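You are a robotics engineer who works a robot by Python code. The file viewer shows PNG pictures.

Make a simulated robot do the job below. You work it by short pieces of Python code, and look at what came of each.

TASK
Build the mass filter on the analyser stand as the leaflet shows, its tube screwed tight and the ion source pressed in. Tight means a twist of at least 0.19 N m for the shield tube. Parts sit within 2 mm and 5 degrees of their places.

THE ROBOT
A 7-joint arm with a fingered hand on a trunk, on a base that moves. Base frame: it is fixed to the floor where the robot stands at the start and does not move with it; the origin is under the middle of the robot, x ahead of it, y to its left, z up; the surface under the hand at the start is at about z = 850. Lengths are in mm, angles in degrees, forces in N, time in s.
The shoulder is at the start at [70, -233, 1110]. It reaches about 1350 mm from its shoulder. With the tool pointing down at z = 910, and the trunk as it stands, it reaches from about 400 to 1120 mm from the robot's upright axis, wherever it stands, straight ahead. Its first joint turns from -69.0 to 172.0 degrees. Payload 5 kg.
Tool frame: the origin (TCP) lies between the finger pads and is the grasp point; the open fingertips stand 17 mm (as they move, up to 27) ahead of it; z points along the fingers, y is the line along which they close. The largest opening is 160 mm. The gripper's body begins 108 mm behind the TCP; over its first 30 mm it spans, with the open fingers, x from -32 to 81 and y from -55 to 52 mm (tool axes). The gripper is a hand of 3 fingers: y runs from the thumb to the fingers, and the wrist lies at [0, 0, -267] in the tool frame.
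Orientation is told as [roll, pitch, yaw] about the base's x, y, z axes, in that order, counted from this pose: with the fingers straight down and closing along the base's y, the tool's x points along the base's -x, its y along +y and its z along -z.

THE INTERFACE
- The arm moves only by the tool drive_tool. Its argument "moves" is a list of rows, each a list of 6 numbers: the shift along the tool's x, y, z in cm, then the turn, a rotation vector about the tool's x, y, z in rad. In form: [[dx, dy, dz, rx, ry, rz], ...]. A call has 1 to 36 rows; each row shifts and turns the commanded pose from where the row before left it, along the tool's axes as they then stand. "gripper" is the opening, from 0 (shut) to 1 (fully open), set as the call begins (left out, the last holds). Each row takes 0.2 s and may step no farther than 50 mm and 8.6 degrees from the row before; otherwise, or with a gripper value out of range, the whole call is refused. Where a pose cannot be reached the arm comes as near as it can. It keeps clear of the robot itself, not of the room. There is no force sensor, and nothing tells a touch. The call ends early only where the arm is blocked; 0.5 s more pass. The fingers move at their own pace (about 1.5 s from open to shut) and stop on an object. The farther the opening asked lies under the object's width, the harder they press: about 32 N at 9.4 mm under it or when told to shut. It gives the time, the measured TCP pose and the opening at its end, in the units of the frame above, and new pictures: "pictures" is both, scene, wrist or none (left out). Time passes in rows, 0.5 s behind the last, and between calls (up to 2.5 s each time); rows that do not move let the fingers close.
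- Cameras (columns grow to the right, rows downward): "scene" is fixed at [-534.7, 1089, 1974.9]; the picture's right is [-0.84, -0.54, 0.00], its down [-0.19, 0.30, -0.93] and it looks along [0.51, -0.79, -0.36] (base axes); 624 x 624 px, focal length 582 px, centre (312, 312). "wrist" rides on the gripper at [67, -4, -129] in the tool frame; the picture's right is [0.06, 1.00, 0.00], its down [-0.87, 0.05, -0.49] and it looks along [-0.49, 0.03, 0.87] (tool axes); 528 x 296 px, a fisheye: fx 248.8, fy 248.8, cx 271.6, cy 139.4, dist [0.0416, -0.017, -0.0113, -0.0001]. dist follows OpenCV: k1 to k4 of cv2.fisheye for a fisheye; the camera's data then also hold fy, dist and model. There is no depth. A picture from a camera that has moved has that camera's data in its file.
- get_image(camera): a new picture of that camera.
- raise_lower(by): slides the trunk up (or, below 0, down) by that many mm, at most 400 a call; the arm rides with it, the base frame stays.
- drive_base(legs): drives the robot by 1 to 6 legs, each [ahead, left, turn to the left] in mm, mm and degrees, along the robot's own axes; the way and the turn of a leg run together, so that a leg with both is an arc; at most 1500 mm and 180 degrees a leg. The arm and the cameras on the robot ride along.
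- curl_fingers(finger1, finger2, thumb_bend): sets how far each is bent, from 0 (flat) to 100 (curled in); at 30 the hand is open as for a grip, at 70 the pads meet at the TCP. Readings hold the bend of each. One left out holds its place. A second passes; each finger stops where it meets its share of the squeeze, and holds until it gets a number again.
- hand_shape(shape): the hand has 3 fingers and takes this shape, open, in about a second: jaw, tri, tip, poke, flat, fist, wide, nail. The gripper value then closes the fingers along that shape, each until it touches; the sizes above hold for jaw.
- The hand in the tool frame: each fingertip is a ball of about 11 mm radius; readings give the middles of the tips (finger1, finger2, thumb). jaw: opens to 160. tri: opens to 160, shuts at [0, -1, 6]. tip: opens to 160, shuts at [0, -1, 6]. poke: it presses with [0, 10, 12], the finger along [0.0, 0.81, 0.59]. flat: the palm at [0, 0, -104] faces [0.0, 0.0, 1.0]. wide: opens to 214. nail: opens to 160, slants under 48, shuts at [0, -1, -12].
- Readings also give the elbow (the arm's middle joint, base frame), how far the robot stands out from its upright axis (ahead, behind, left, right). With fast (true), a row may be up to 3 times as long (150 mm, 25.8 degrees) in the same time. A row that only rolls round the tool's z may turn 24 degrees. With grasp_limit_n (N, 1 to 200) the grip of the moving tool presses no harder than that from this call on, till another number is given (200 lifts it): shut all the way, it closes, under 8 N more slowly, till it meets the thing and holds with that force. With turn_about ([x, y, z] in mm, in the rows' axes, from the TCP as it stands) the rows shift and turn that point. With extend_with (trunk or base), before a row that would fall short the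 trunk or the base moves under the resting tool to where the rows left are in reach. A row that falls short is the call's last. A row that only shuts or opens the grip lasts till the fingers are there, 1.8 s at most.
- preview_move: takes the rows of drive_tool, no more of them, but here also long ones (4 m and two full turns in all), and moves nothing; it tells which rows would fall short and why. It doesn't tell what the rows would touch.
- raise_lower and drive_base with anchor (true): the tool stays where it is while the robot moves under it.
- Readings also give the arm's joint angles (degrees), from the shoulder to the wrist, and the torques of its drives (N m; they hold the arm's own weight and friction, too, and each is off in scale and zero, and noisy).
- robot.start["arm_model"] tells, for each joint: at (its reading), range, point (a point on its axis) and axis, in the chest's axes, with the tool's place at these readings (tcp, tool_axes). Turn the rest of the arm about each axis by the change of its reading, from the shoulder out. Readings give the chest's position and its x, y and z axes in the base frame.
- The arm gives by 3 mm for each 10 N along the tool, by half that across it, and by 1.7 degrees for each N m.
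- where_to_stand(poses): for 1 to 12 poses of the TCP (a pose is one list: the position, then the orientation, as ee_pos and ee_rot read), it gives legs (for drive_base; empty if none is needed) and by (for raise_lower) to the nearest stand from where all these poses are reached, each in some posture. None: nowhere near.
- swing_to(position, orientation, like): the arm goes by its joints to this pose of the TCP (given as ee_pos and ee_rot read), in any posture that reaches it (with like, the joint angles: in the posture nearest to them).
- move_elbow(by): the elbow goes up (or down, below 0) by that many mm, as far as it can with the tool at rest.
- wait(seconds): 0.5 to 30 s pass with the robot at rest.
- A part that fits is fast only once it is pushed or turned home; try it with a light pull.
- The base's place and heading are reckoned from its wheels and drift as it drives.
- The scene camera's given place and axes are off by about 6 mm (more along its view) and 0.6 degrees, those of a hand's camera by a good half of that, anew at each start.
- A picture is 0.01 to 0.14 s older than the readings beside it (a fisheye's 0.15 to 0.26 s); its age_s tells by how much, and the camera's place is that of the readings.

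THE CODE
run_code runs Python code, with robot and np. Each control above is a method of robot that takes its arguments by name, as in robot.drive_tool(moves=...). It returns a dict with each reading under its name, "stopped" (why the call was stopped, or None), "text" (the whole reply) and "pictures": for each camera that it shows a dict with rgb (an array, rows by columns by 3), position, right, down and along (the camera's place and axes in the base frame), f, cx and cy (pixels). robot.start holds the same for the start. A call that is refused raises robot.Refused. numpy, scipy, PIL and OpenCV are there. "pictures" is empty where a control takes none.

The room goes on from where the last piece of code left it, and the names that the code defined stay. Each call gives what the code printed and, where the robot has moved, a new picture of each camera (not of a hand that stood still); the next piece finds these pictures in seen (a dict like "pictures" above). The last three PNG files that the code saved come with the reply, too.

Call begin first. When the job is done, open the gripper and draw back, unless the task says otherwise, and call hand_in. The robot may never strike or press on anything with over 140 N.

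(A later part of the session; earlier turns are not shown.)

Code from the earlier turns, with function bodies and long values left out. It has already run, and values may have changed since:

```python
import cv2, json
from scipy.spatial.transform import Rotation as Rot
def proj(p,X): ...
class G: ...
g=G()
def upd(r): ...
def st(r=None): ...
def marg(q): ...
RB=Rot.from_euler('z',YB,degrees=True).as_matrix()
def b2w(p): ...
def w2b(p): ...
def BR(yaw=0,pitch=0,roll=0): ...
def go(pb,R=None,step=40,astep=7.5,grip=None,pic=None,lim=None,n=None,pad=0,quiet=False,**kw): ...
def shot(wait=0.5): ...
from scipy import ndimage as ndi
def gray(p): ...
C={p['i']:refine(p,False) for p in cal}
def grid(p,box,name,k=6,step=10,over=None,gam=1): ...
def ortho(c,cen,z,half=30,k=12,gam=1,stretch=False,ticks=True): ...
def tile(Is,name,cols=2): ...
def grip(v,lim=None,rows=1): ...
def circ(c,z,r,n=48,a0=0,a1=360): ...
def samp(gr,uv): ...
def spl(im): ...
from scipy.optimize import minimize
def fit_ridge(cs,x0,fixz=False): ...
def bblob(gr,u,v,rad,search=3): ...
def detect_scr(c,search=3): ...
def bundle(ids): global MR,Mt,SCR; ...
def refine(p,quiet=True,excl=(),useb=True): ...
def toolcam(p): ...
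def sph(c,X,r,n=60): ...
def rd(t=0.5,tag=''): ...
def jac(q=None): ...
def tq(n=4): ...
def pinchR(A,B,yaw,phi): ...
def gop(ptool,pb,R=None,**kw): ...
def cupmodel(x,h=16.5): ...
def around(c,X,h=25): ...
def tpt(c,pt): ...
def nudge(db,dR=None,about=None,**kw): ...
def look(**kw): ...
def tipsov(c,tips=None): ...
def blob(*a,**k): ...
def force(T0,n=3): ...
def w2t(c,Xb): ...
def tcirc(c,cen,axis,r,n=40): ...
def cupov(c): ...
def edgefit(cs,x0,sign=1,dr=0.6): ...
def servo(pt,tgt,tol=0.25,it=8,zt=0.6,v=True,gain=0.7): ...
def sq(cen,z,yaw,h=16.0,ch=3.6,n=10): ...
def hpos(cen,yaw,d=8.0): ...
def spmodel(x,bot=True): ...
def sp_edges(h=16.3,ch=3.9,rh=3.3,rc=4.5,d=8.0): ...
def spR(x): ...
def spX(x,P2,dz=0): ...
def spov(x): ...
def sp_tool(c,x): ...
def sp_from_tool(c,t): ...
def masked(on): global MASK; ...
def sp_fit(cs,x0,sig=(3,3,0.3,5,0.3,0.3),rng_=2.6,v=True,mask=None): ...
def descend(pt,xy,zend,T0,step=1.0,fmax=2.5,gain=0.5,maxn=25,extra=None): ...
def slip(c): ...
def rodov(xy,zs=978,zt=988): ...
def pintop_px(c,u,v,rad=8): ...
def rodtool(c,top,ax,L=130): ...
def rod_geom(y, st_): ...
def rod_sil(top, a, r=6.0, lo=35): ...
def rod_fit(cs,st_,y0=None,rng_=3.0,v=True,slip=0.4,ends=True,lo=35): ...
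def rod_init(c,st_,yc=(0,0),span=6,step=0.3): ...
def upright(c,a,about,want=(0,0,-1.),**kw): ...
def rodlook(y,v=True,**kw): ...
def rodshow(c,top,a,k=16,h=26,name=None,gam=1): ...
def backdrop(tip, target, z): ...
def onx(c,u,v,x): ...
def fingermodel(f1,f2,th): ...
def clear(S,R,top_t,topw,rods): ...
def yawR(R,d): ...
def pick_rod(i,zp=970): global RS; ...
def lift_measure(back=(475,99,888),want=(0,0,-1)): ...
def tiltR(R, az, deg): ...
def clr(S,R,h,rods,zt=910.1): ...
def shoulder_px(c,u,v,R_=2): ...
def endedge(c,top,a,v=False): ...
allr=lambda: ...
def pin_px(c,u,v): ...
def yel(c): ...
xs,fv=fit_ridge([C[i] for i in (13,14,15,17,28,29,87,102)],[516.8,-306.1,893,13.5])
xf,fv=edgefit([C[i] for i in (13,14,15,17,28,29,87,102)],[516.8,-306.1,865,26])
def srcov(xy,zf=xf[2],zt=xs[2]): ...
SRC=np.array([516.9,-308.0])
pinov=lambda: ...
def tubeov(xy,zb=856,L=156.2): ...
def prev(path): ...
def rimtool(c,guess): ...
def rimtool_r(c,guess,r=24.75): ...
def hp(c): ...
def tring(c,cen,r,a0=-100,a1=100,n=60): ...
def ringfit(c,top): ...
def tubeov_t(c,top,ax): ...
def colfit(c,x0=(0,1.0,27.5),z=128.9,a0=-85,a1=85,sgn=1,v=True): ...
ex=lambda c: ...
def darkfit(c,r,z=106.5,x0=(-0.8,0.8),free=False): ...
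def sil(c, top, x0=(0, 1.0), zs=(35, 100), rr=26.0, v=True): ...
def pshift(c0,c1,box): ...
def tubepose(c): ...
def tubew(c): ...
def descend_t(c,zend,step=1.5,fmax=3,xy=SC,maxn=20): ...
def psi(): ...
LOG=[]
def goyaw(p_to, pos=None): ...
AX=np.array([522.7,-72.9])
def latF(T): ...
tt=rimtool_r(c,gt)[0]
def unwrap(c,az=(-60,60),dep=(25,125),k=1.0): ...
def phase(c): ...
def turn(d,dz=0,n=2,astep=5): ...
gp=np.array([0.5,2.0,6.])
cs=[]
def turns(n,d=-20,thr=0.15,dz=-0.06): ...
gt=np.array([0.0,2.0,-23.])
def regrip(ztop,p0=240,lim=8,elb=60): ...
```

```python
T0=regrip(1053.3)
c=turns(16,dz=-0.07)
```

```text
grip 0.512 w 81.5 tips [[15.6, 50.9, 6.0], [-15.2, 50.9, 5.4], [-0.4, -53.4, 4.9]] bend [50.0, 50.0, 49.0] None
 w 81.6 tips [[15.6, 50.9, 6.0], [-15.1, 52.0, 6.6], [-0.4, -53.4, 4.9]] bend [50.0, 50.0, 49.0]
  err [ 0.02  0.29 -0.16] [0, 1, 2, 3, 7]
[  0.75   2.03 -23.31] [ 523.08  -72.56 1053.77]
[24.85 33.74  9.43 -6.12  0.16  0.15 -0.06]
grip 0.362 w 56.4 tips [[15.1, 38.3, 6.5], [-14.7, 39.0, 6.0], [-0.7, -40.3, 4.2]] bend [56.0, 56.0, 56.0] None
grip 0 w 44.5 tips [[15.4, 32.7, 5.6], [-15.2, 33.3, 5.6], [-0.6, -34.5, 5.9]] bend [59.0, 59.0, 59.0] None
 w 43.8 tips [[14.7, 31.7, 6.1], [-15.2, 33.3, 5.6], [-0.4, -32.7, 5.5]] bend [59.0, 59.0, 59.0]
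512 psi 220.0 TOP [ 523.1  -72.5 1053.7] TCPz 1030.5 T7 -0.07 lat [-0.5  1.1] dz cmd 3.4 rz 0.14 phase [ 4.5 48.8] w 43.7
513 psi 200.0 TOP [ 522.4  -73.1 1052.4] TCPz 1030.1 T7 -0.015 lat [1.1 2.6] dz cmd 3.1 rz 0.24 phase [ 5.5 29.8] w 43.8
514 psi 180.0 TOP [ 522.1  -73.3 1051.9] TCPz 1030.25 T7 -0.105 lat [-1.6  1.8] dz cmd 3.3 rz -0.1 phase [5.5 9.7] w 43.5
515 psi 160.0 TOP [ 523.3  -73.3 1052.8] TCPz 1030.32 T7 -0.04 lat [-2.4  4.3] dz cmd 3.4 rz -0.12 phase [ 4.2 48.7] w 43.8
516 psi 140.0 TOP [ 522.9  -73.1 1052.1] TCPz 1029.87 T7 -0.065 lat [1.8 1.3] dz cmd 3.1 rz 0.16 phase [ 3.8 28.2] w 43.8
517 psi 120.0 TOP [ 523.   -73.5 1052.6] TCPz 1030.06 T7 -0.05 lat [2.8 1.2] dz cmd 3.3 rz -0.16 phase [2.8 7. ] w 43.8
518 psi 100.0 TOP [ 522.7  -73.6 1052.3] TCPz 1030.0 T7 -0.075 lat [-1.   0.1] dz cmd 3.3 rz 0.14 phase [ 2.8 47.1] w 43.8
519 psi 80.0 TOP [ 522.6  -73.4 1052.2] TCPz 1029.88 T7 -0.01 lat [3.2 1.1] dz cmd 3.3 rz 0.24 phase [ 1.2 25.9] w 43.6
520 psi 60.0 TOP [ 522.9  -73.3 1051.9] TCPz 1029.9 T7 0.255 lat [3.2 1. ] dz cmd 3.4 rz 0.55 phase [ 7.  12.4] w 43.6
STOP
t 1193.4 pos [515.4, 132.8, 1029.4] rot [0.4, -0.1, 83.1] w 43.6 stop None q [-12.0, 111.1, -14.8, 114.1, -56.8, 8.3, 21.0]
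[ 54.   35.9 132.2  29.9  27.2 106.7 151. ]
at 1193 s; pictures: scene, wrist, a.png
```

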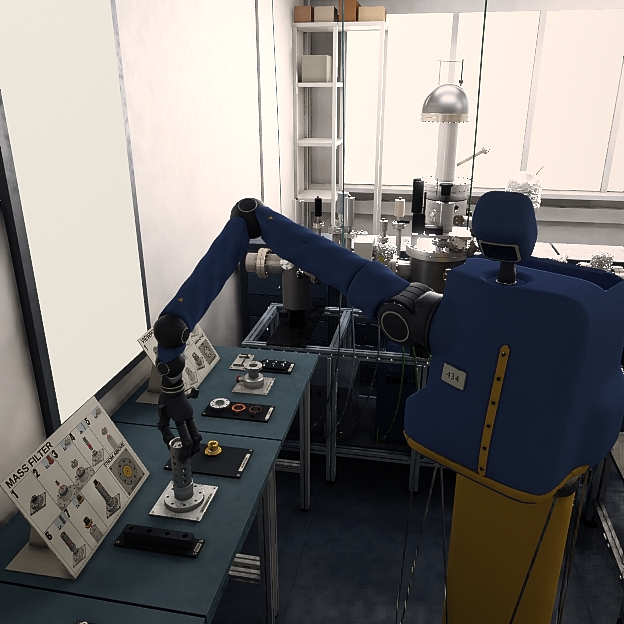

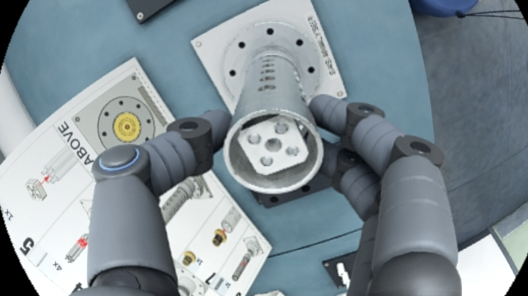

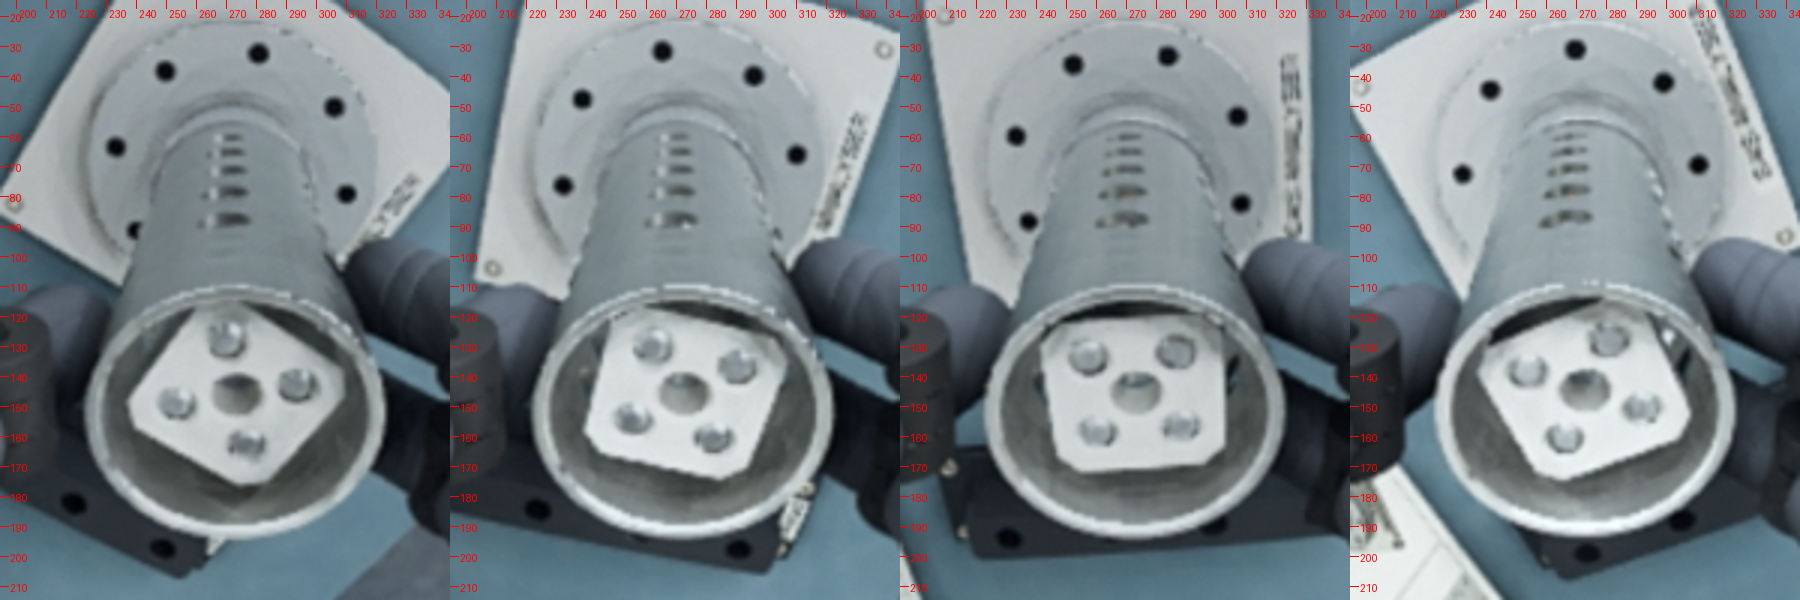

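```python
base=np.mean([l[2][6] for l in LOG[:-1]]);print('free-turning mean',base,np.std([l[2][6] for l in LOG[:-1]]))
T=tq(10);print(T[:,6],T[:,6].mean()-base)
c=refine(shot(0));print(phase(c),w2b(np.degrees(Rot.from_matrix(c['TR']@g.cR.T).as_rotvec())))
cs=[c]
for i in range(3):
    c=turn(-2,n=6);cs.append(c)
    if LOG[-1][2][6]-base>0.42: break
tile([grid(c,(215,35,325,125),None,4,gam=1.3) for c in cs],'a.png',4)
```

```text
free-turning mean -0.028425925925925924 0.030699017870556306
[0.2  0.18 0.22 0.26 0.26 0.28 0.28 0.3  0.27 0.24] 0.27742592592592596
(np.float64(6.75), np.float64(11.400660579305324)) [0.25 0.11 0.5 ]
522 psi 58.0 TOP [ 522.3  -73.1 1052.1] TCPz 1029.75 T7 0.218 lat [0.6 0. ] dz cmd 3.2 rz 0.47 phase [ 8.  10.1] w 44.0
523 psi 56.0 TOP [ 522.5  -73.1 1052.2] TCPz 1030.1 T7 0.175 lat [0.8 2.8] dz cmd 3.6 rz 0.49 phase [11.  11.2] w 44.0
524 psi 54.0 TOP [ 522.3  -73.3 1052.2] TCPz 1030.3 T7 0.168 lat [2.6 2.3] dz cmd 3.8 rz 0.4 phase [13.8 11.9] w 44.0
at 1210 s; pictures: scene, wrist, a.png
```

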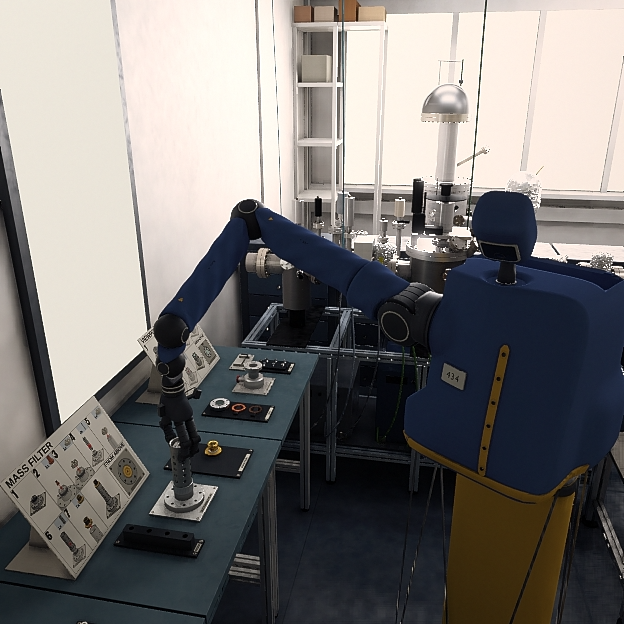

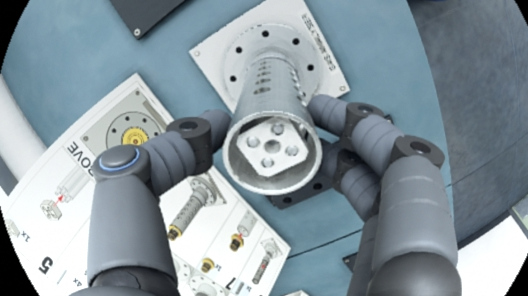

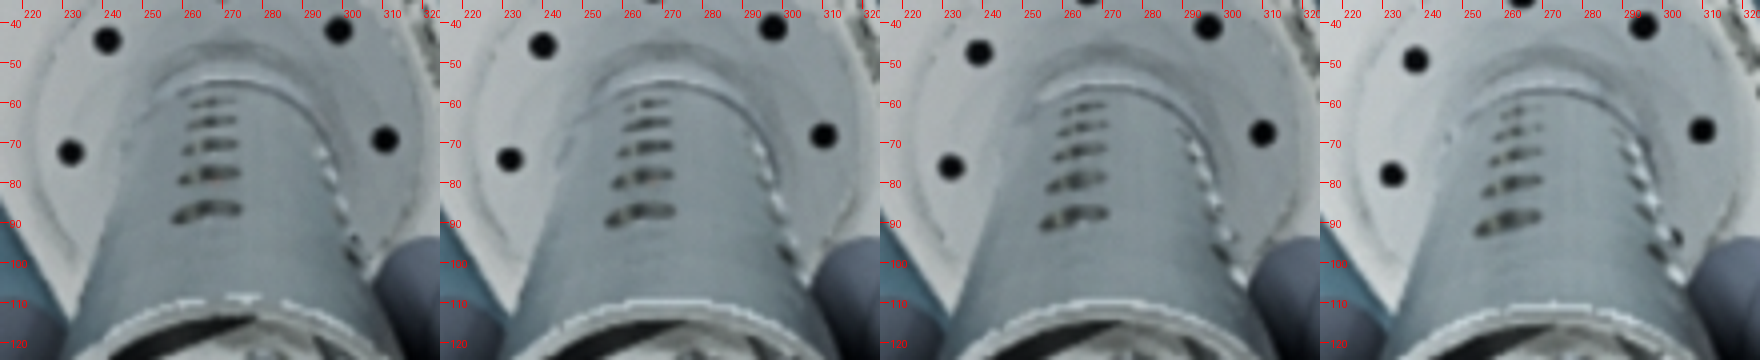

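```python
nudge([0,0,1.0]);grip(0,lim=14);rd(0.6)
cs=[]
for i in range(8):
    c=turn(-2,n=5);cs.append(c)
    if LOG[-1][2][6]-base>0.40: break
T=tq(8);print(T[:,6],T[:,6].mean()-base)
tile([grid(c,(215,35,325,125),None,4,gam=1.3) for c in cs[-4:]],'a.png',4)
```

```text
grip 0 w 44.1 tips [[15.3, 32.2, 6.6], [-14.2, 33.3, 6.2], [-0.6, -33.0, 5.0]] bend [60.0, 59.0, 59.0] None
 w 44.0 tips [[15.3, 32.2, 6.6], [-14.2, 33.3, 6.2], [-0.6, -33.0, 5.0]] bend [60.0, 59.0, 59.0]
525 psi 52.0 TOP [ 522.7  -72.7 1052. ] TCPz 1030.17 T7 0.238 lat [0.8 3. ] dz cmd 2.6 rz 0.62 phase [15.2 11.2] w 44.1
526 psi 50.0 TOP [ 522.5  -73.4 1052.5] TCPz 1030.4 T7 0.26 lat [2.  1.2] dz cmd 2.9 rz 0.63 phase [16.2 10.7] w 43.6
527 psi 48.0 TOP [ 522.4  -73.1 1052.4] TCPz 1030.45 T7 0.256 lat [2.7 0.7] dz cmd 2.9 rz 0.72 phase [16.8  9.3] w 43.4
528 psi 46.0 TOP [ 522.6  -73.4 1052.1] TCPz 1030.35 T7 0.29 lat [1.7 2.4] dz cmd 2.8 rz 0.67 phase [17.2  8.1] w 43.4
529 psi 44.0 TOP [ 523.3  -73.  1051.8] TCPz 1030.65 T7 0.278 lat [-0.5  0.3] dz cmd 3.1 rz 0.69 phase [17.8  6.7] w 43.4
530 psi 42.0 TOP [ 522.8  -73.2 1052.1] TCPz 1030.38 T7 0.29 lat [2.5 0.6] dz cmd 2.8 rz 0.83 phase [18.2  5.3] w 43.4
531 psi 40.0 TOP [ 522.5  -73.1 1052.6] TCPz 1030.8 T7 0.378 lat [3.1 1.4] dz cmd 3.3 rz 0.69 phase [20.2  4.5] w 43.5
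[0.37 0.34 0.34 0.39 0.37 0.38 0.42 0.38] 0.40217592592592594
at 1237 s; pictures: scene, wrist, a.png
```

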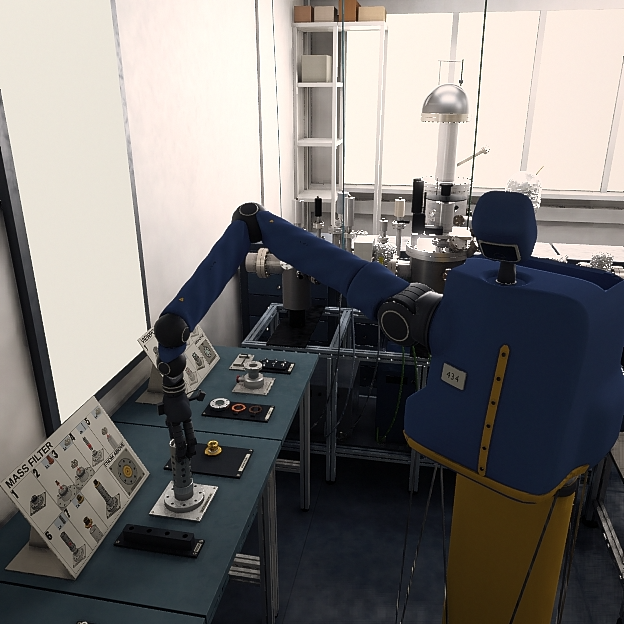

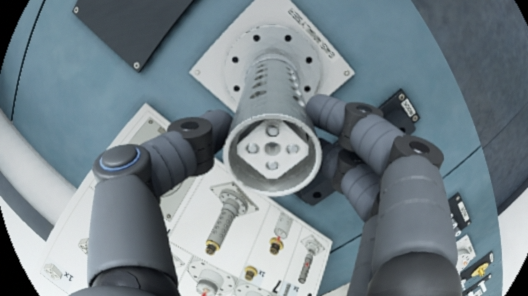

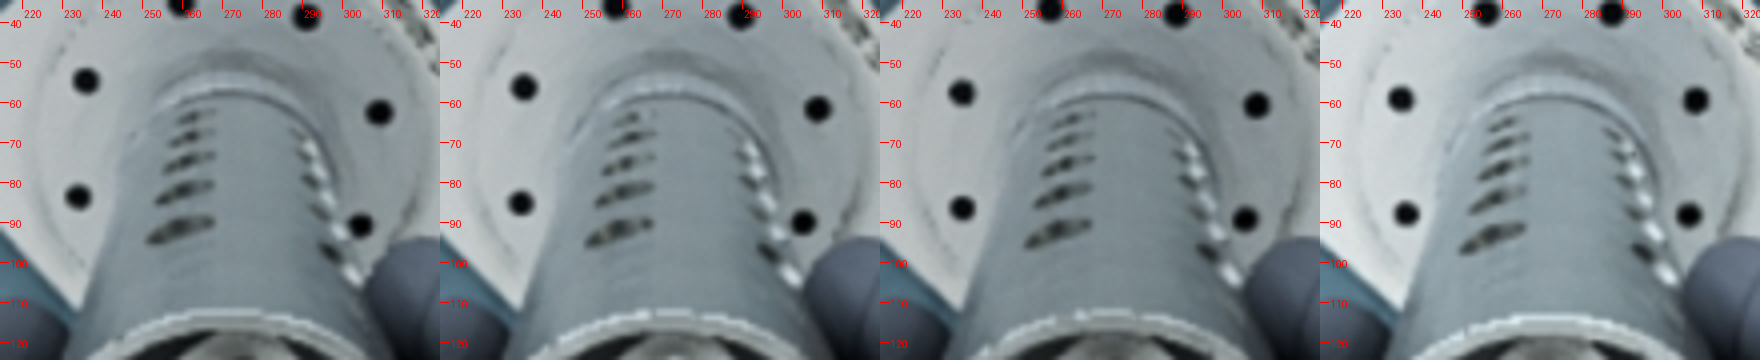

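```python
grip(82/160);rd(0.6)
c=look();print(phase(c));x=rimtool_r(c,gt)[0];print(tpt(c,x));cT=[c]
nudge([0,0,60],step=15)
c=look();cT.append(c)
goyaw(110);c=look();cT.append(c);print(phase(c))
goyaw(180);c=look();cT.append(c);print(phase(c))
xT,f=fit_ridge(cT,[*AX,1052,24.75]);print('tube top',xT)
nudge([0,0,25])
go([SRC[0]+3,SRC[1],1115],BR(180))
go([SRC[0]+3,SRC[1],960],BR(180))
c=look(quiet=False);cs=[c]
go([SRC[0]+35,SRC[1]+10,940],BR(180))
c=look(quiet=False);cs.append(c)
go([SRC[0]-20,SRC[1]+10,940],BR(180))
c=look(quiet=False);cs.append(c)
tile([grid(c,around(c,b2w([*SRC,875]),40),None,7,over=o) for o in (None,srcov(SRC)) for c in cs],'a.png',3);st()
```

```text
grip 0.512 w 80.7 tips [[14.9, 50.0, 7.6], [-15.5, 50.7, 5.8], [-0.4, -51.9, 4.9]] bend [50.0, 50.0, 50.0] None
 w 81.0 tips [[14.9, 50.0, 7.6], [-15.5, 50.7, 5.8], [-0.4, -51.9, 4.9]] bend [50.0, 50.0, 50.0]
(np.float64(20.75), np.float64(4.346255938519619))
[ 522.55  -73.15 1052.3 ]
(np.float64(11.75), np.float64(3.7316117794081833))
(np.float64(5.0), np.float64(5.466854557944693))
tube top [ 522.75  -73.15 1051.88   24.82]
t 1248.9 at [ 520.65 -308.31 1119.5 ] err [ 0.75 -0.31  4.5 ] rot [0.1 0.3 0.1] w 81.3 marg 14.0
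t 1250.8 at [ 519.52 -308.93  964.4 ] err [-0.38 -0.93  4.4 ] rot [0.1 0.3 0.1] w 81.3 marg 28.0
shot 536 holes [0, 3, 4, 5, 6, 7] scr [] rms 0.028 tool [ 516.83 -308.44  963.17] vs cmd [-3.07 -0.44  3.17] rot vs cmd [ 0.11  0.27 -0.  ]
t 1252.1 at [ 550.77 -297.52  944.2 ] err [-1.13  0.48  4.2 ] rot [0.1 0.3 0.1] w 81.3 marg 31.0
shot 537 holes [0, 4, 5, 6, 7] scr [2, 3] rms 0.175 tool [ 548.82 -299.02  942.83] vs cmd [-3.08 -1.02  2.83] rot vs cmd [0.13 0.3  0.01]
t 1253.5 at [ 496.68 -299.79  943.7 ] err [-0.22 -1.79  3.7 ] rot [0. 0. 0.] w 81.3 marg 28.0
shot 538 holes [0, 3, 4, 5, 6, 7] scr [] rms 0.057 tool [ 494.5  -299.27  943.55] vs cmd [-2.4  -1.27  3.55] rot vs cmd [ 0.09  0.3  -0.03]
t 1254.0 pos [573.4, -87.1, 943.5] rot [-0.1, -0.4, -157.5] w 81.3 stop None q [3.3, 117.9, -59.4, 115.6, -30.2, 6.0, -112.0]
at 1254 s; pictures: scene, wrist, a.png
```

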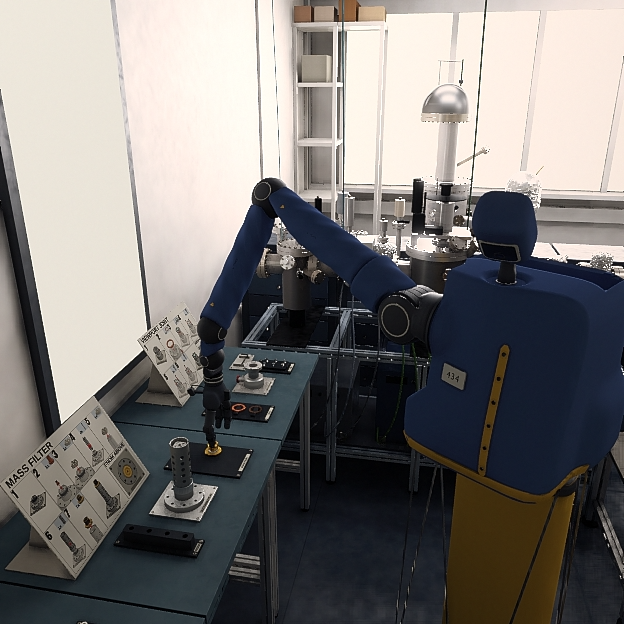

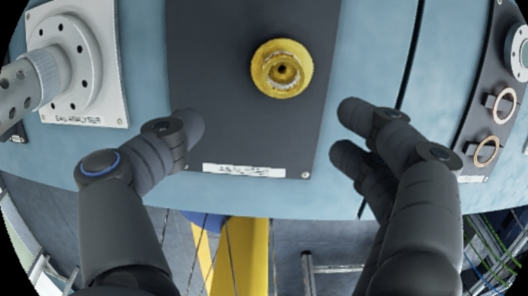

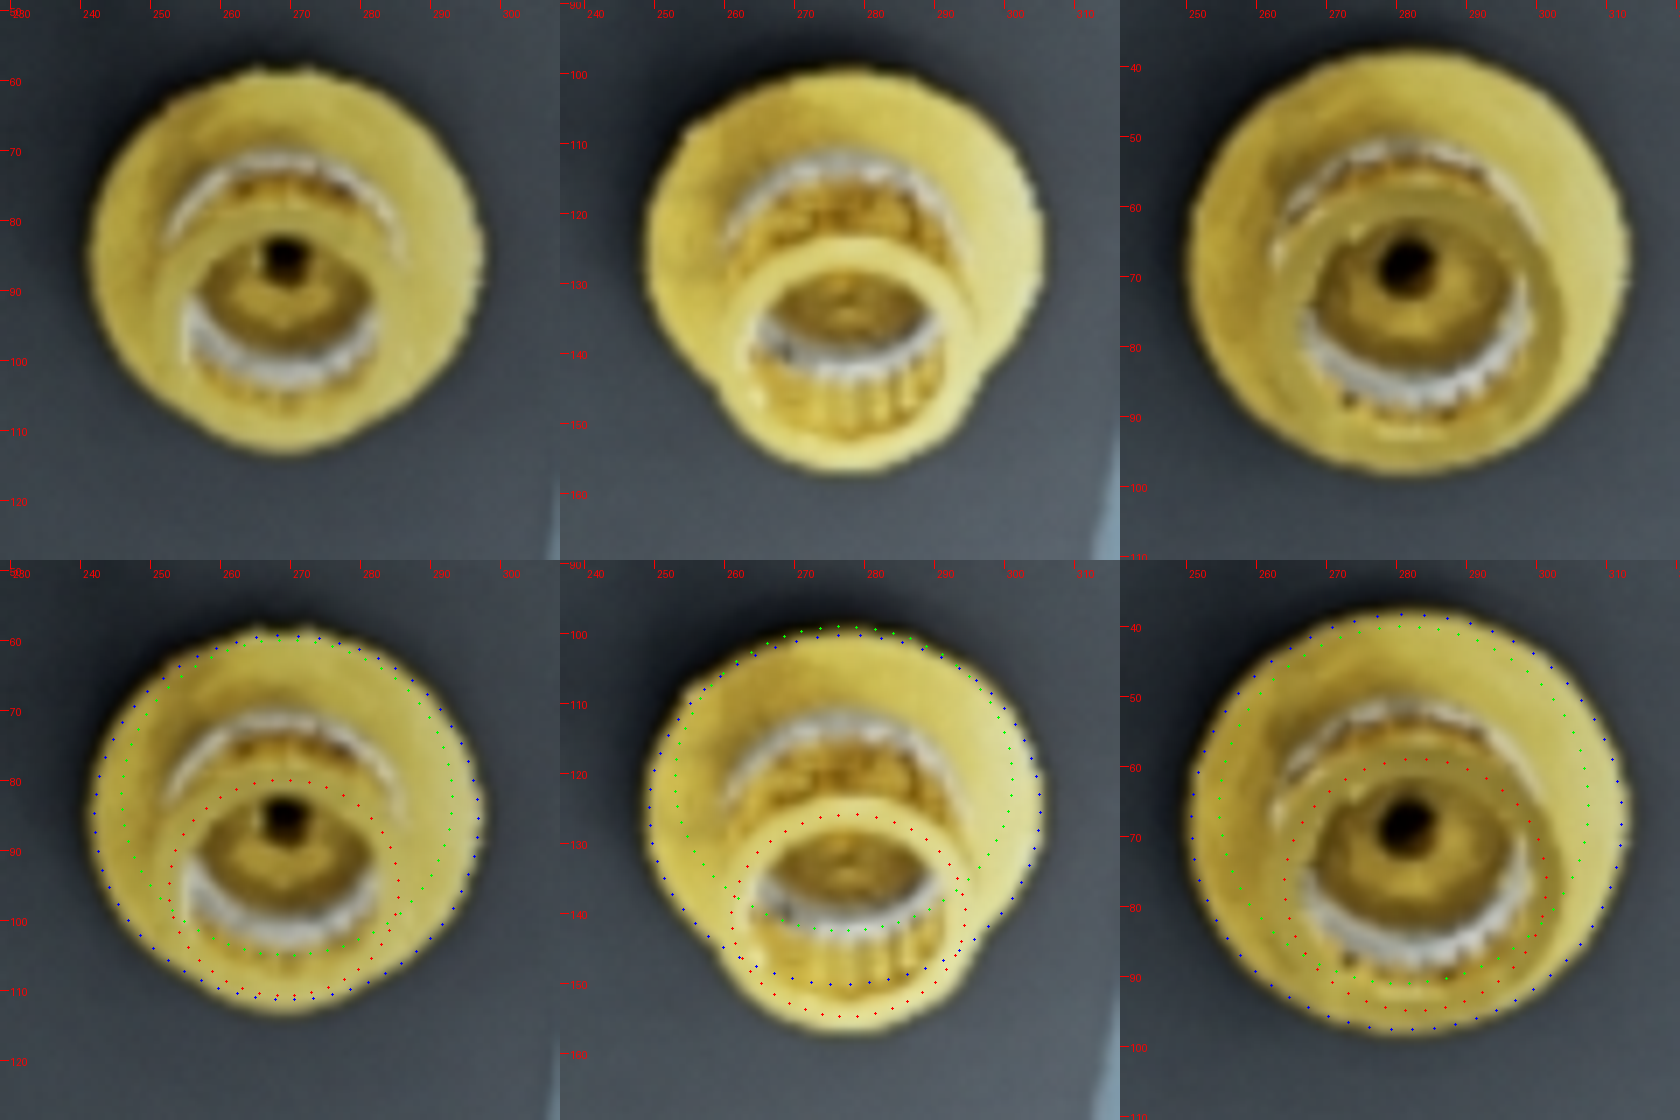

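```python
def yel(c):
    a=c['rgb'].astype(float);return (a[...,0]+a[...,1])/2-a[...,2]
def flfit(cs,x0):
    Gs=[spl(gray(c)) for c in cs]
    def f(x):
        s=0
        for c,G_ in zip(cs,Gs):
            v=w2b(c['position'])[:2]-x[:2];a0=np.degrees(np.arctan2(v[1],v[0]))
            for lo,hi in ((-135,-60),(60,135),(-60,60)):
                s-=(samp(G_,proj(c,circ(x[:2],x[2],x[3]-.6,25,a0+lo,a0+hi)))-samp(G_,proj(c,circ(x[:2],x[2],x[3]+.6,25,a0+lo,a0+hi)))).mean()
        return s
    x0=np.array(x0,float);o=minimize(f,x0,method='Nelder-Mead',options=dict(initial_simplex=np.vstack([x0,x0+np.eye(4)*0.5]),xatol=.01,fatol=.001));return o.x,o.fun
xF,f=flfit(cs,[*SRC,866,26]);print(xF,f,xs,xf)
grip(56/160,lim=7)
sg=np.array([0.3,2.5,22.])   # flange top centre in the tool frame at the grip
c=look();nudge(np.r_[SRC,866+30]-tpt(c,sg),step=12)
c=servo(sg,[*SRC,866+30],tol=0.4,it=3)
print(flfit([c],[*SRC,866,26]))
cA=c
tile([grid(c,(200,60,340,180),None,6),grid(c,(200,60,340,180),None,6,over=srcov(SRC)+tipsov(c))],'a.png')
```

```text
[ 517.17 -307.92  866.77   26.32] -628.4842457911235 [ 516.88 -308.11  892.62   13.96] [ 516.86 -307.88  866.25   26.41]
grip 0.35 w 55.3 tips [[15.3, 38.5, 5.7], [-14.9, 39.4, 5.7], [0.7, -38.5, 4.7]] bend [56.0, 56.0, 56.0] None
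  err [ 1.04 -0.16 -0.01] [0, 4, 5, 6, 7]
  err [ 0.4  -0.64 -0.36] [0, 4, 5, 6, 7]
  err [ 0.05 -0.93  0.66] [0, 4, 5, 6, 7]
(array([ 559.58, -304.59,  973.03,   10.74]), np.float64(-341.70626731190004))
at 1260 s; pictures: scene, wrist, a.png
```

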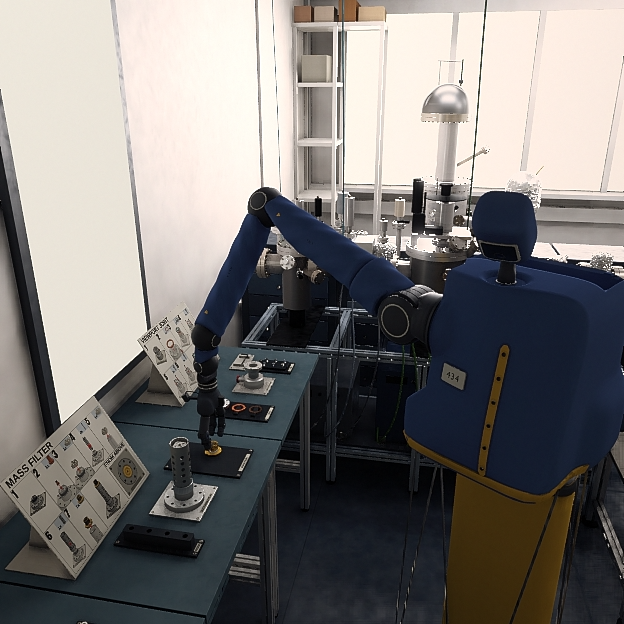

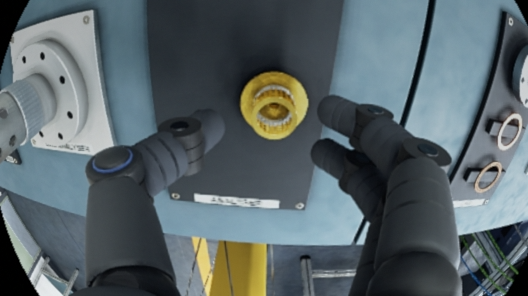

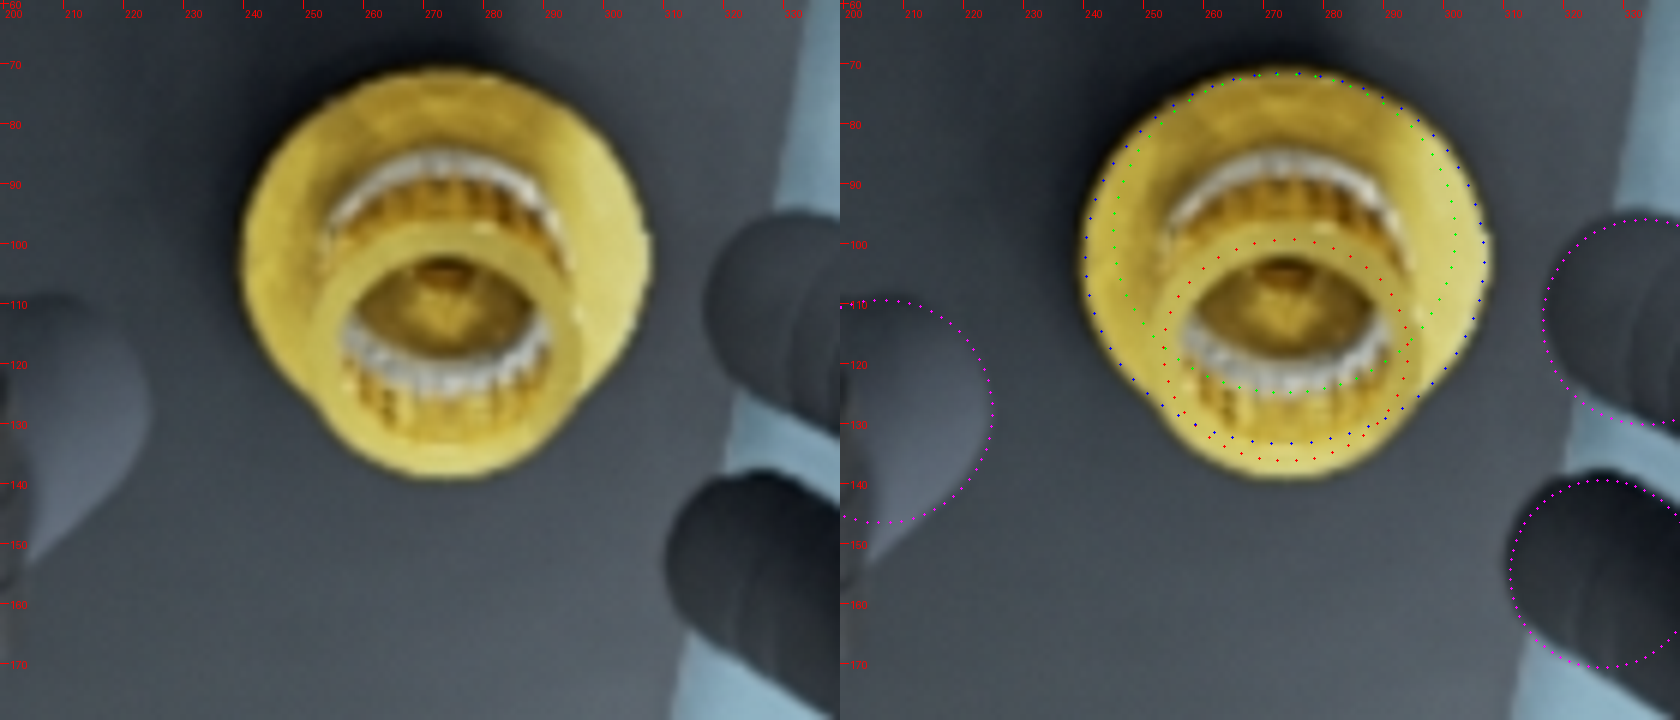

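```python
nudge([0,-0.5,-29.3],step=8)
c=servo(sg,[*SRC,866.2],tol=0.5,it=3);cref=c
print(w2t(c,[*SRC,866.2]),w2b(c['TR']@[0,0,1]))
T0=tq(3).mean(0)
grip(40/160,lim=5);rd(0.5)
grip(0,lim=5);rd(1.0)
c1=look(quiet=False)
grip(0,lim=8);rd(0.8)
c=look(quiet=False);cg=c;print(force(T0,2))
tile([grid(cref,(210,70,330,190),None,7,over=srcov(SRC)+tipsov(cref)),grid(c,(210,70,330,190),None,7,over=srcov(SRC)+tipsov(c))],'a.png')
```

```text
err [0.47 0.26 0.25] [4, 5, 6, 7]
  err [ 0.23  0.18 -0.17] [4, 5, 6, 7]
[ 0.53  2.32 22.17] [-0.01  0.   -1.  ]
grip 0.25 w 40.3 tips [[15.1, 30.3, 6.2], [-14.8, 31.2, 5.8], [-0.6, -31.7, 5.0]] bend [60.0, 60.0, 60.0] None
 w 41.1 tips [[15.1, 30.3, 6.2], [-14.8, 31.2, 5.8], [-0.6, -31.7, 5.0]] bend [60.0, 60.0, 60.0]
grip 0 w 24.7 tips [[16.0, 21.0, 6.1], [-14.1, 22.9, 5.9], [0.5, -23.9, 3.9]] bend [65.0, 64.0, 63.0] None
 w 25.0 tips [[16.0, 21.0, 6.1], [-14.1, 22.9, 5.9], [0.5, -23.9, 3.9]] bend [65.0, 64.0, 63.0]
shot 545 holes [4, 5, 6, 7] scr [] rms 0.096 tool [ 516.58 -305.87  888.33] vs cmd [-4.34 -0.95  3.92] rot vs cmd [ 0.03  0.29 -0.02]
grip 0 w 24.2 tips [[16.0, 21.0, 6.1], [-14.7, 21.2, 6.4], [0.5, -23.9, 3.9]] bend [65.0, 65.0, 64.0] None
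 w 23.5 tips [[16.0, 21.0, 6.1], [-14.8, 22.3, 5.6], [0.0, -24.6, 5.3]] bend [65.0, 65.0, 64.0]
shot 546 holes [4, 5, 6, 7] scr [] rms 0.065 tool [ 516.48 -305.57  888.32] vs cmd [-4.44 -0.65  3.91] rot vs cmd [ 0.04  0.31 -0.05]
[ 0.15 -0.14 -0.39]
at 1272 s; pictures: scene, wrist, a.png
```

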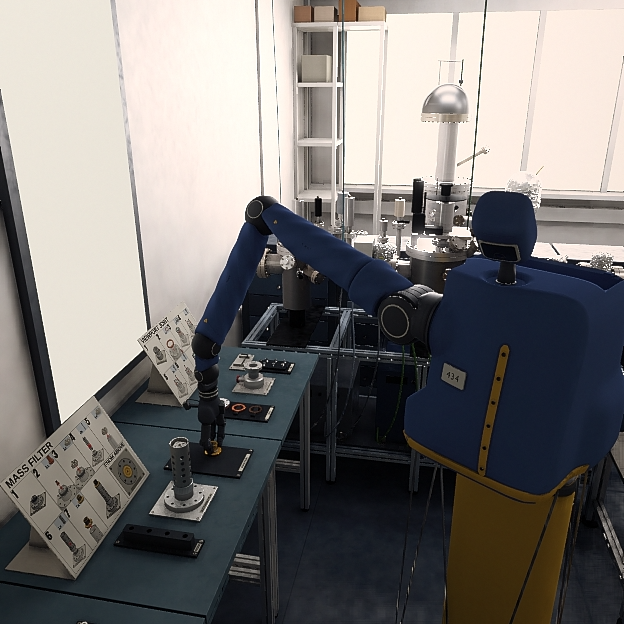

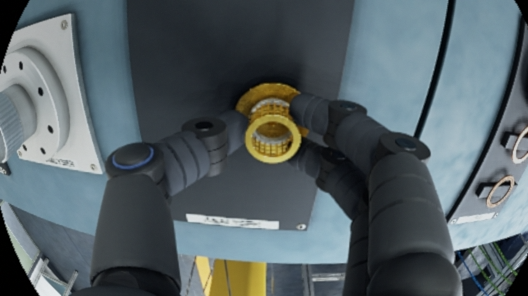

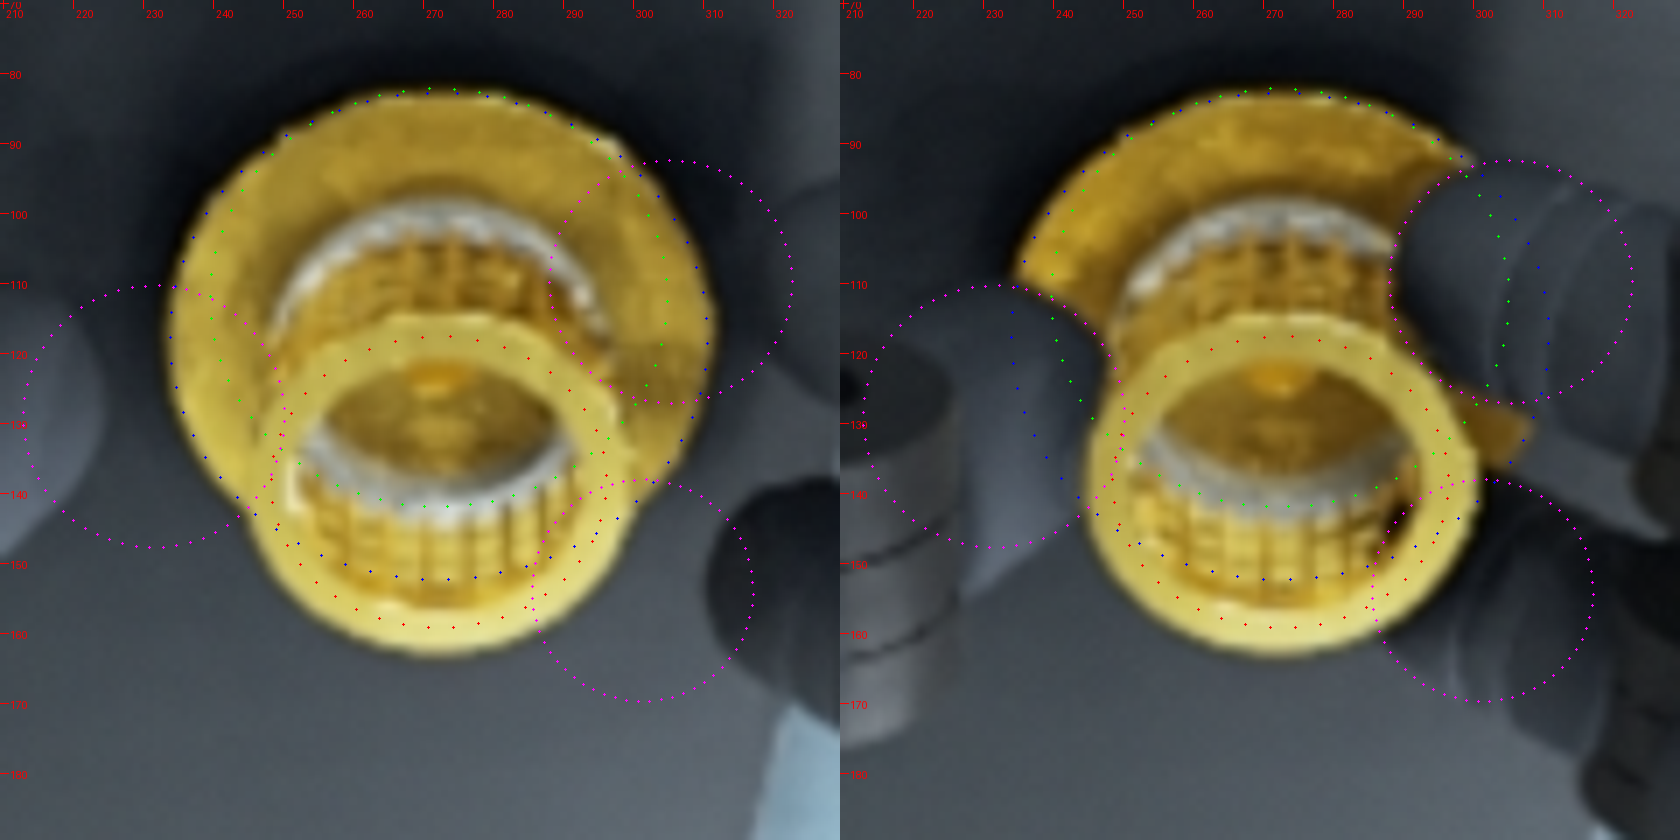

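```python
s0=w2t(cg,[*SRC,866.2]);a0=cg['TR'].T@np.array([0,0,-1.]);print(s0,a0)
def srcpts(c,x):
    # x: flange-top centre (3), tilt about tool x,y (deg)
    Rr=Rot.from_rotvec(np.radians([x[3],x[4],0])).as_matrix();out=[]
    for (r,h,lo,hi,sg_) in ((26.2,0,-65,45,1),(15.9,-26.4,95,265,1),(12.0,-26.4,-60,60,-1),(15.6,-3,-50,40,0)):
        a=np.radians(np.linspace(lo,hi,30))
        P=lambda rr:(np.stack([rr*np.cos(a),rr*np.sin(a),np.full(30,h)],1)@Rr.T+x[:3])@c['TR'].T+c['TP']
        out.append((P,r,sg_))
    return out
def srcfit(c,x0,v=True):
    G_=spl(gray(c));Y_=spl(yel(c))
    def f(x):
        s=0
        for k,(P,r,sg_) in enumerate(srcpts(c,x)[:3]):
            I_=Y_ if k<2 else G_
            s-=sg_*(samp(I_,proj(c,P(r-.6)))-samp(I_,proj(c,P(r+.6)))).mean()
        return s+0.3*((x[3]/2)**2+(x[4]/2)**2)
    x0=np.array(x0,float);o=minimize(f,x0,method='Nelder-Mead',options=dict(initial_simplex=np.vstack([x0,x0+np.eye(5)*0.5]),xatol=.01,fatol=.001,maxiter=3000))
    if v: print('src',o.x,round(o.fun,1))
    return o.x
xg=srcfit(cg,[*s0,0,0]);srcfit(cref,[*s0,0,0]);srcfit(c1,[*s0,0,0])
nudge([0,0,6],step=2)
c=look();srcfit(c,xg);print(force(T0,2))
nudge([0,0,40],step=10)
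c=look();x1=srcfit(c,xg);rd(0.5)
ov=lambda c,x:[(P(r),'red') for P,r,s_ in srcpts(c,x)[:3]]
tile([grid(cg,(210,70,330,190),None,7,over=ov(cg,xg)),grid(c,(210,70,330,190),None,7,over=ov(c,x1))],'a.png')
```

```text
[ 0.55  2.44 22.12] [0.01 0.   1.  ]
src [ 1.32  2.46 23.77  0.19  1.64] -52.9
src [ 0.57  2.18 26.69  1.17  1.42] -51.4
src [ 1.34  2.64 23.25 -0.5   1.15] -51.9
src [ 1.38  2.02 23.97  1.52  1.74] -57.6
[-0.21 -0.1   1.48]
src [-1.91  3.07 34.96  0.57  1.42] -62.8
 w 22.5 tips [[16.0, 21.0, 6.1], [-14.8, 22.3, 5.6], [0.1, -23.2, 5.1]] bend [65.0, 65.0, 64.0]
at 1276 s; pictures: scene, wrist, a.png
```

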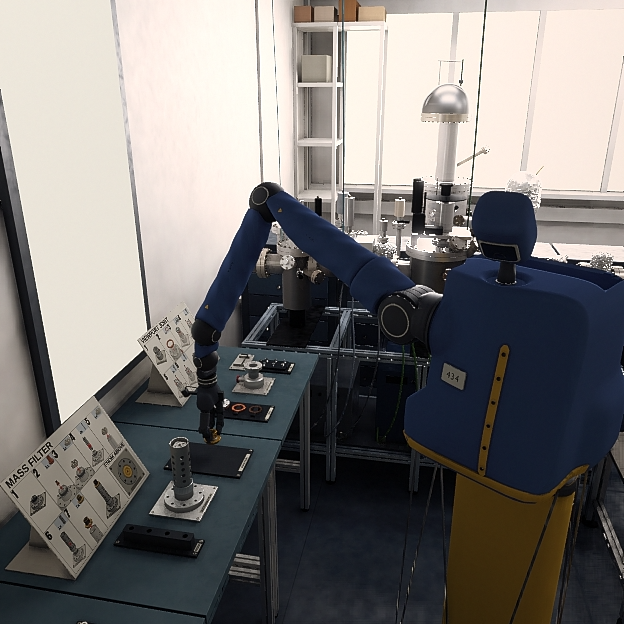

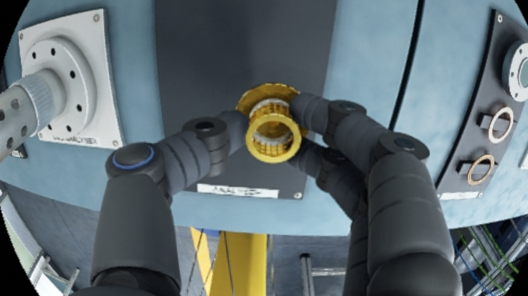

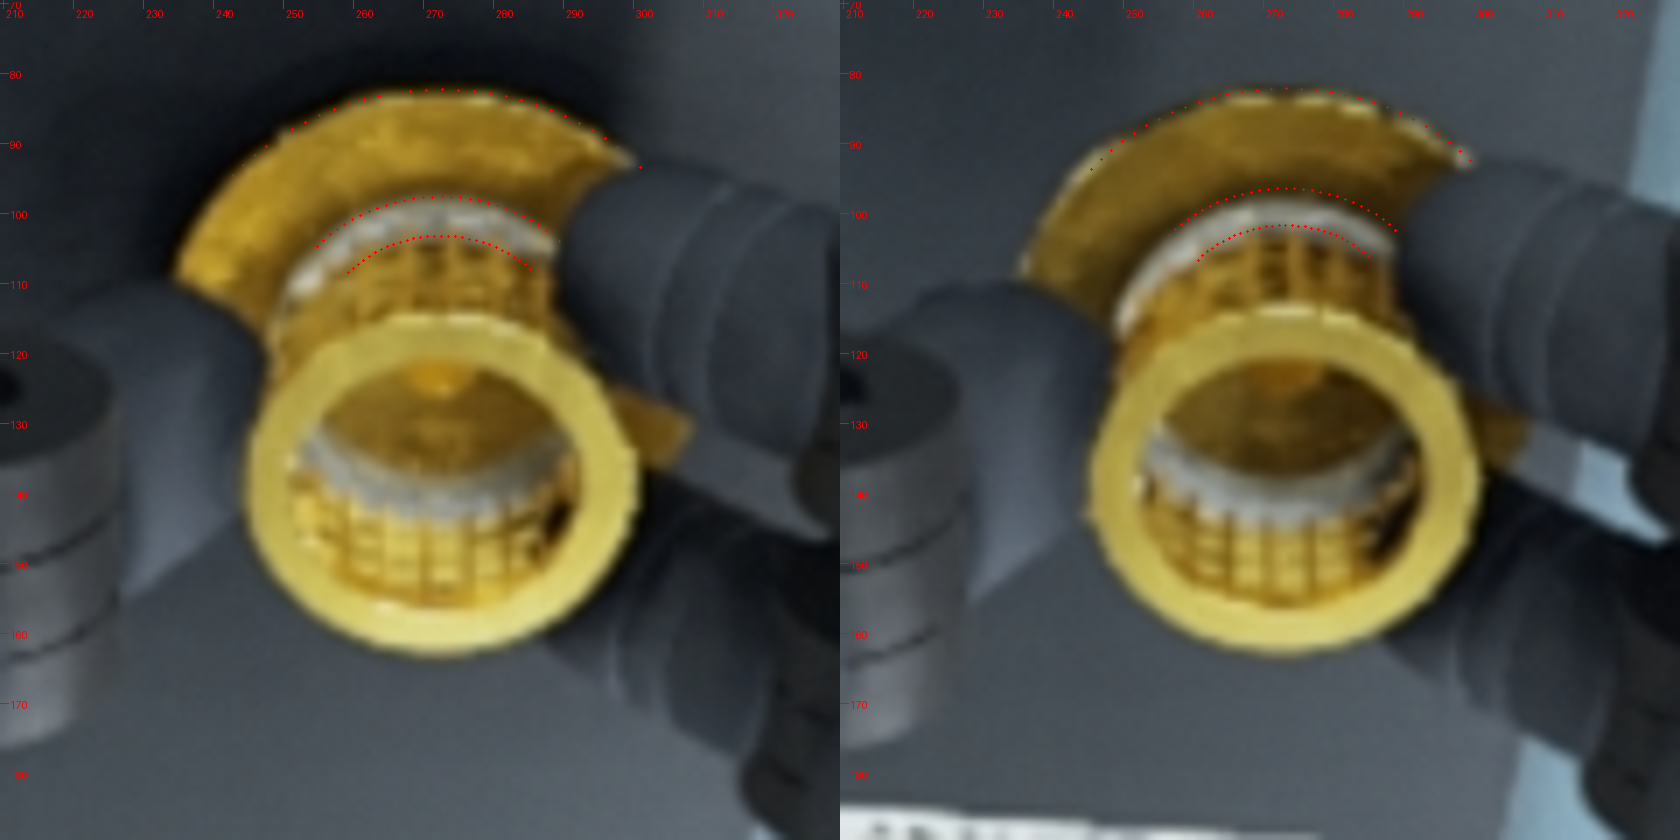

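```python
def srcpts(c,x):
    Rr=Rot.from_rotvec(np.radians([x[3],x[4],0])).as_matrix();out=[]
    for (r,h,lo,hi,sg_) in ((26.2,0,-65,45,1),(15.9,-26.4,95,265,1),(12.0,-26.4,-70,70,-1),(15.9,-26.4,-50,50,1)):
        a=np.radians(np.linspace(lo,hi,30))
        P=lambda rr,a=a,h=h:(np.stack([rr*np.cos(a),rr*np.sin(a),np.full(30,h)],1)@Rr.T+x[:3])@c['TR'].T+c['TP']
        out.append((P,r,sg_))
    return out
def srcfit(c,x0,v=True):
    G_=spl(gray(c));Y_=spl(yel(c))
    def f(x):
        s=0
        for k,(P,r,sg_) in enumerate(srcpts(c,x)):
            I_=Y_ if k<2 else G_
            s-=sg_*(samp(I_,proj(c,P(r-.6)))-samp(I_,proj(c,P(r+.6)))).mean()
        return s+0.3*((x[3]/2)**2+(x[4]/2)**2)
    x0=np.array(x0,float);o=minimize(f,x0,method='Nelder-Mead',options=dict(initial_simplex=np.vstack([x0,x0+np.eye(5)*0.5]),xatol=.01,fatol=.001,maxiter=3000))
    if v: print('src',o.x,round(o.fun,1))
    return o.x
xg=srcfit(cg,[*s0,0,0]);srcfit(cref,[*s0,0,0]);srcfit(c1,[*s0,0,0]);x1=srcfit(c,xg)
nudge([0,0,175],step=20)
c=look();srcfit(c,xg)
AT=np.array([522.4,-73.2])
e=np.r_[AT,1052+35]-tpt(c,s0);nudge(e,step=20)
c=look();x1=srcfit(c,xg)
nudge([-25,0,-5],step=10)
c2=look(quiet=False);x2=srcfit(c2,xg)
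st()
tile([grid(cc,(200,40,340,190),None,6,over=ov(cc,x)+[(circ(AT,1052,24.8,60),'cyan')]) for cc,x in ((c,x1),(c2,x2))],'a.png')
```

```text
src [ 1.12  2.36 19.6  -0.08 -0.81] -206.0
src [ 1.16  2.37 19.67  0.1  -0.7 ] -185.2
src [ 1.09  2.31 19.46 -0.04 -0.75] -195.1
src [ 0.85  2.47 19.68  0.34 -2.16] -201.5
src [ 0.82  2.53 20.06  0.37 -2.11] -199.4
src [ 0.94  2.55 20.39  1.02 -0.83] -199.3
shot 551 holes [0, 1, 2, 6, 7] scr [4] rms 0.113 tool [ 497.66  -71.01 1105.51] vs cmd [-2.81 -0.52  5.11] rot vs cmd [ 0.1   0.3  -0.05]
src [ 1.13  2.58 20.3   0.94 -0.54] -216.3
t 1283.6 pos [490.6, 125.8, 1105.3] rot [-0.1, -0.3, -157.5] w 22.4 stop None q [-10.3, 126.9, -21.9, 119.9, -43.8, 16.3, -91.5]
at 1284 s; pictures: scene, wrist, a.png
```

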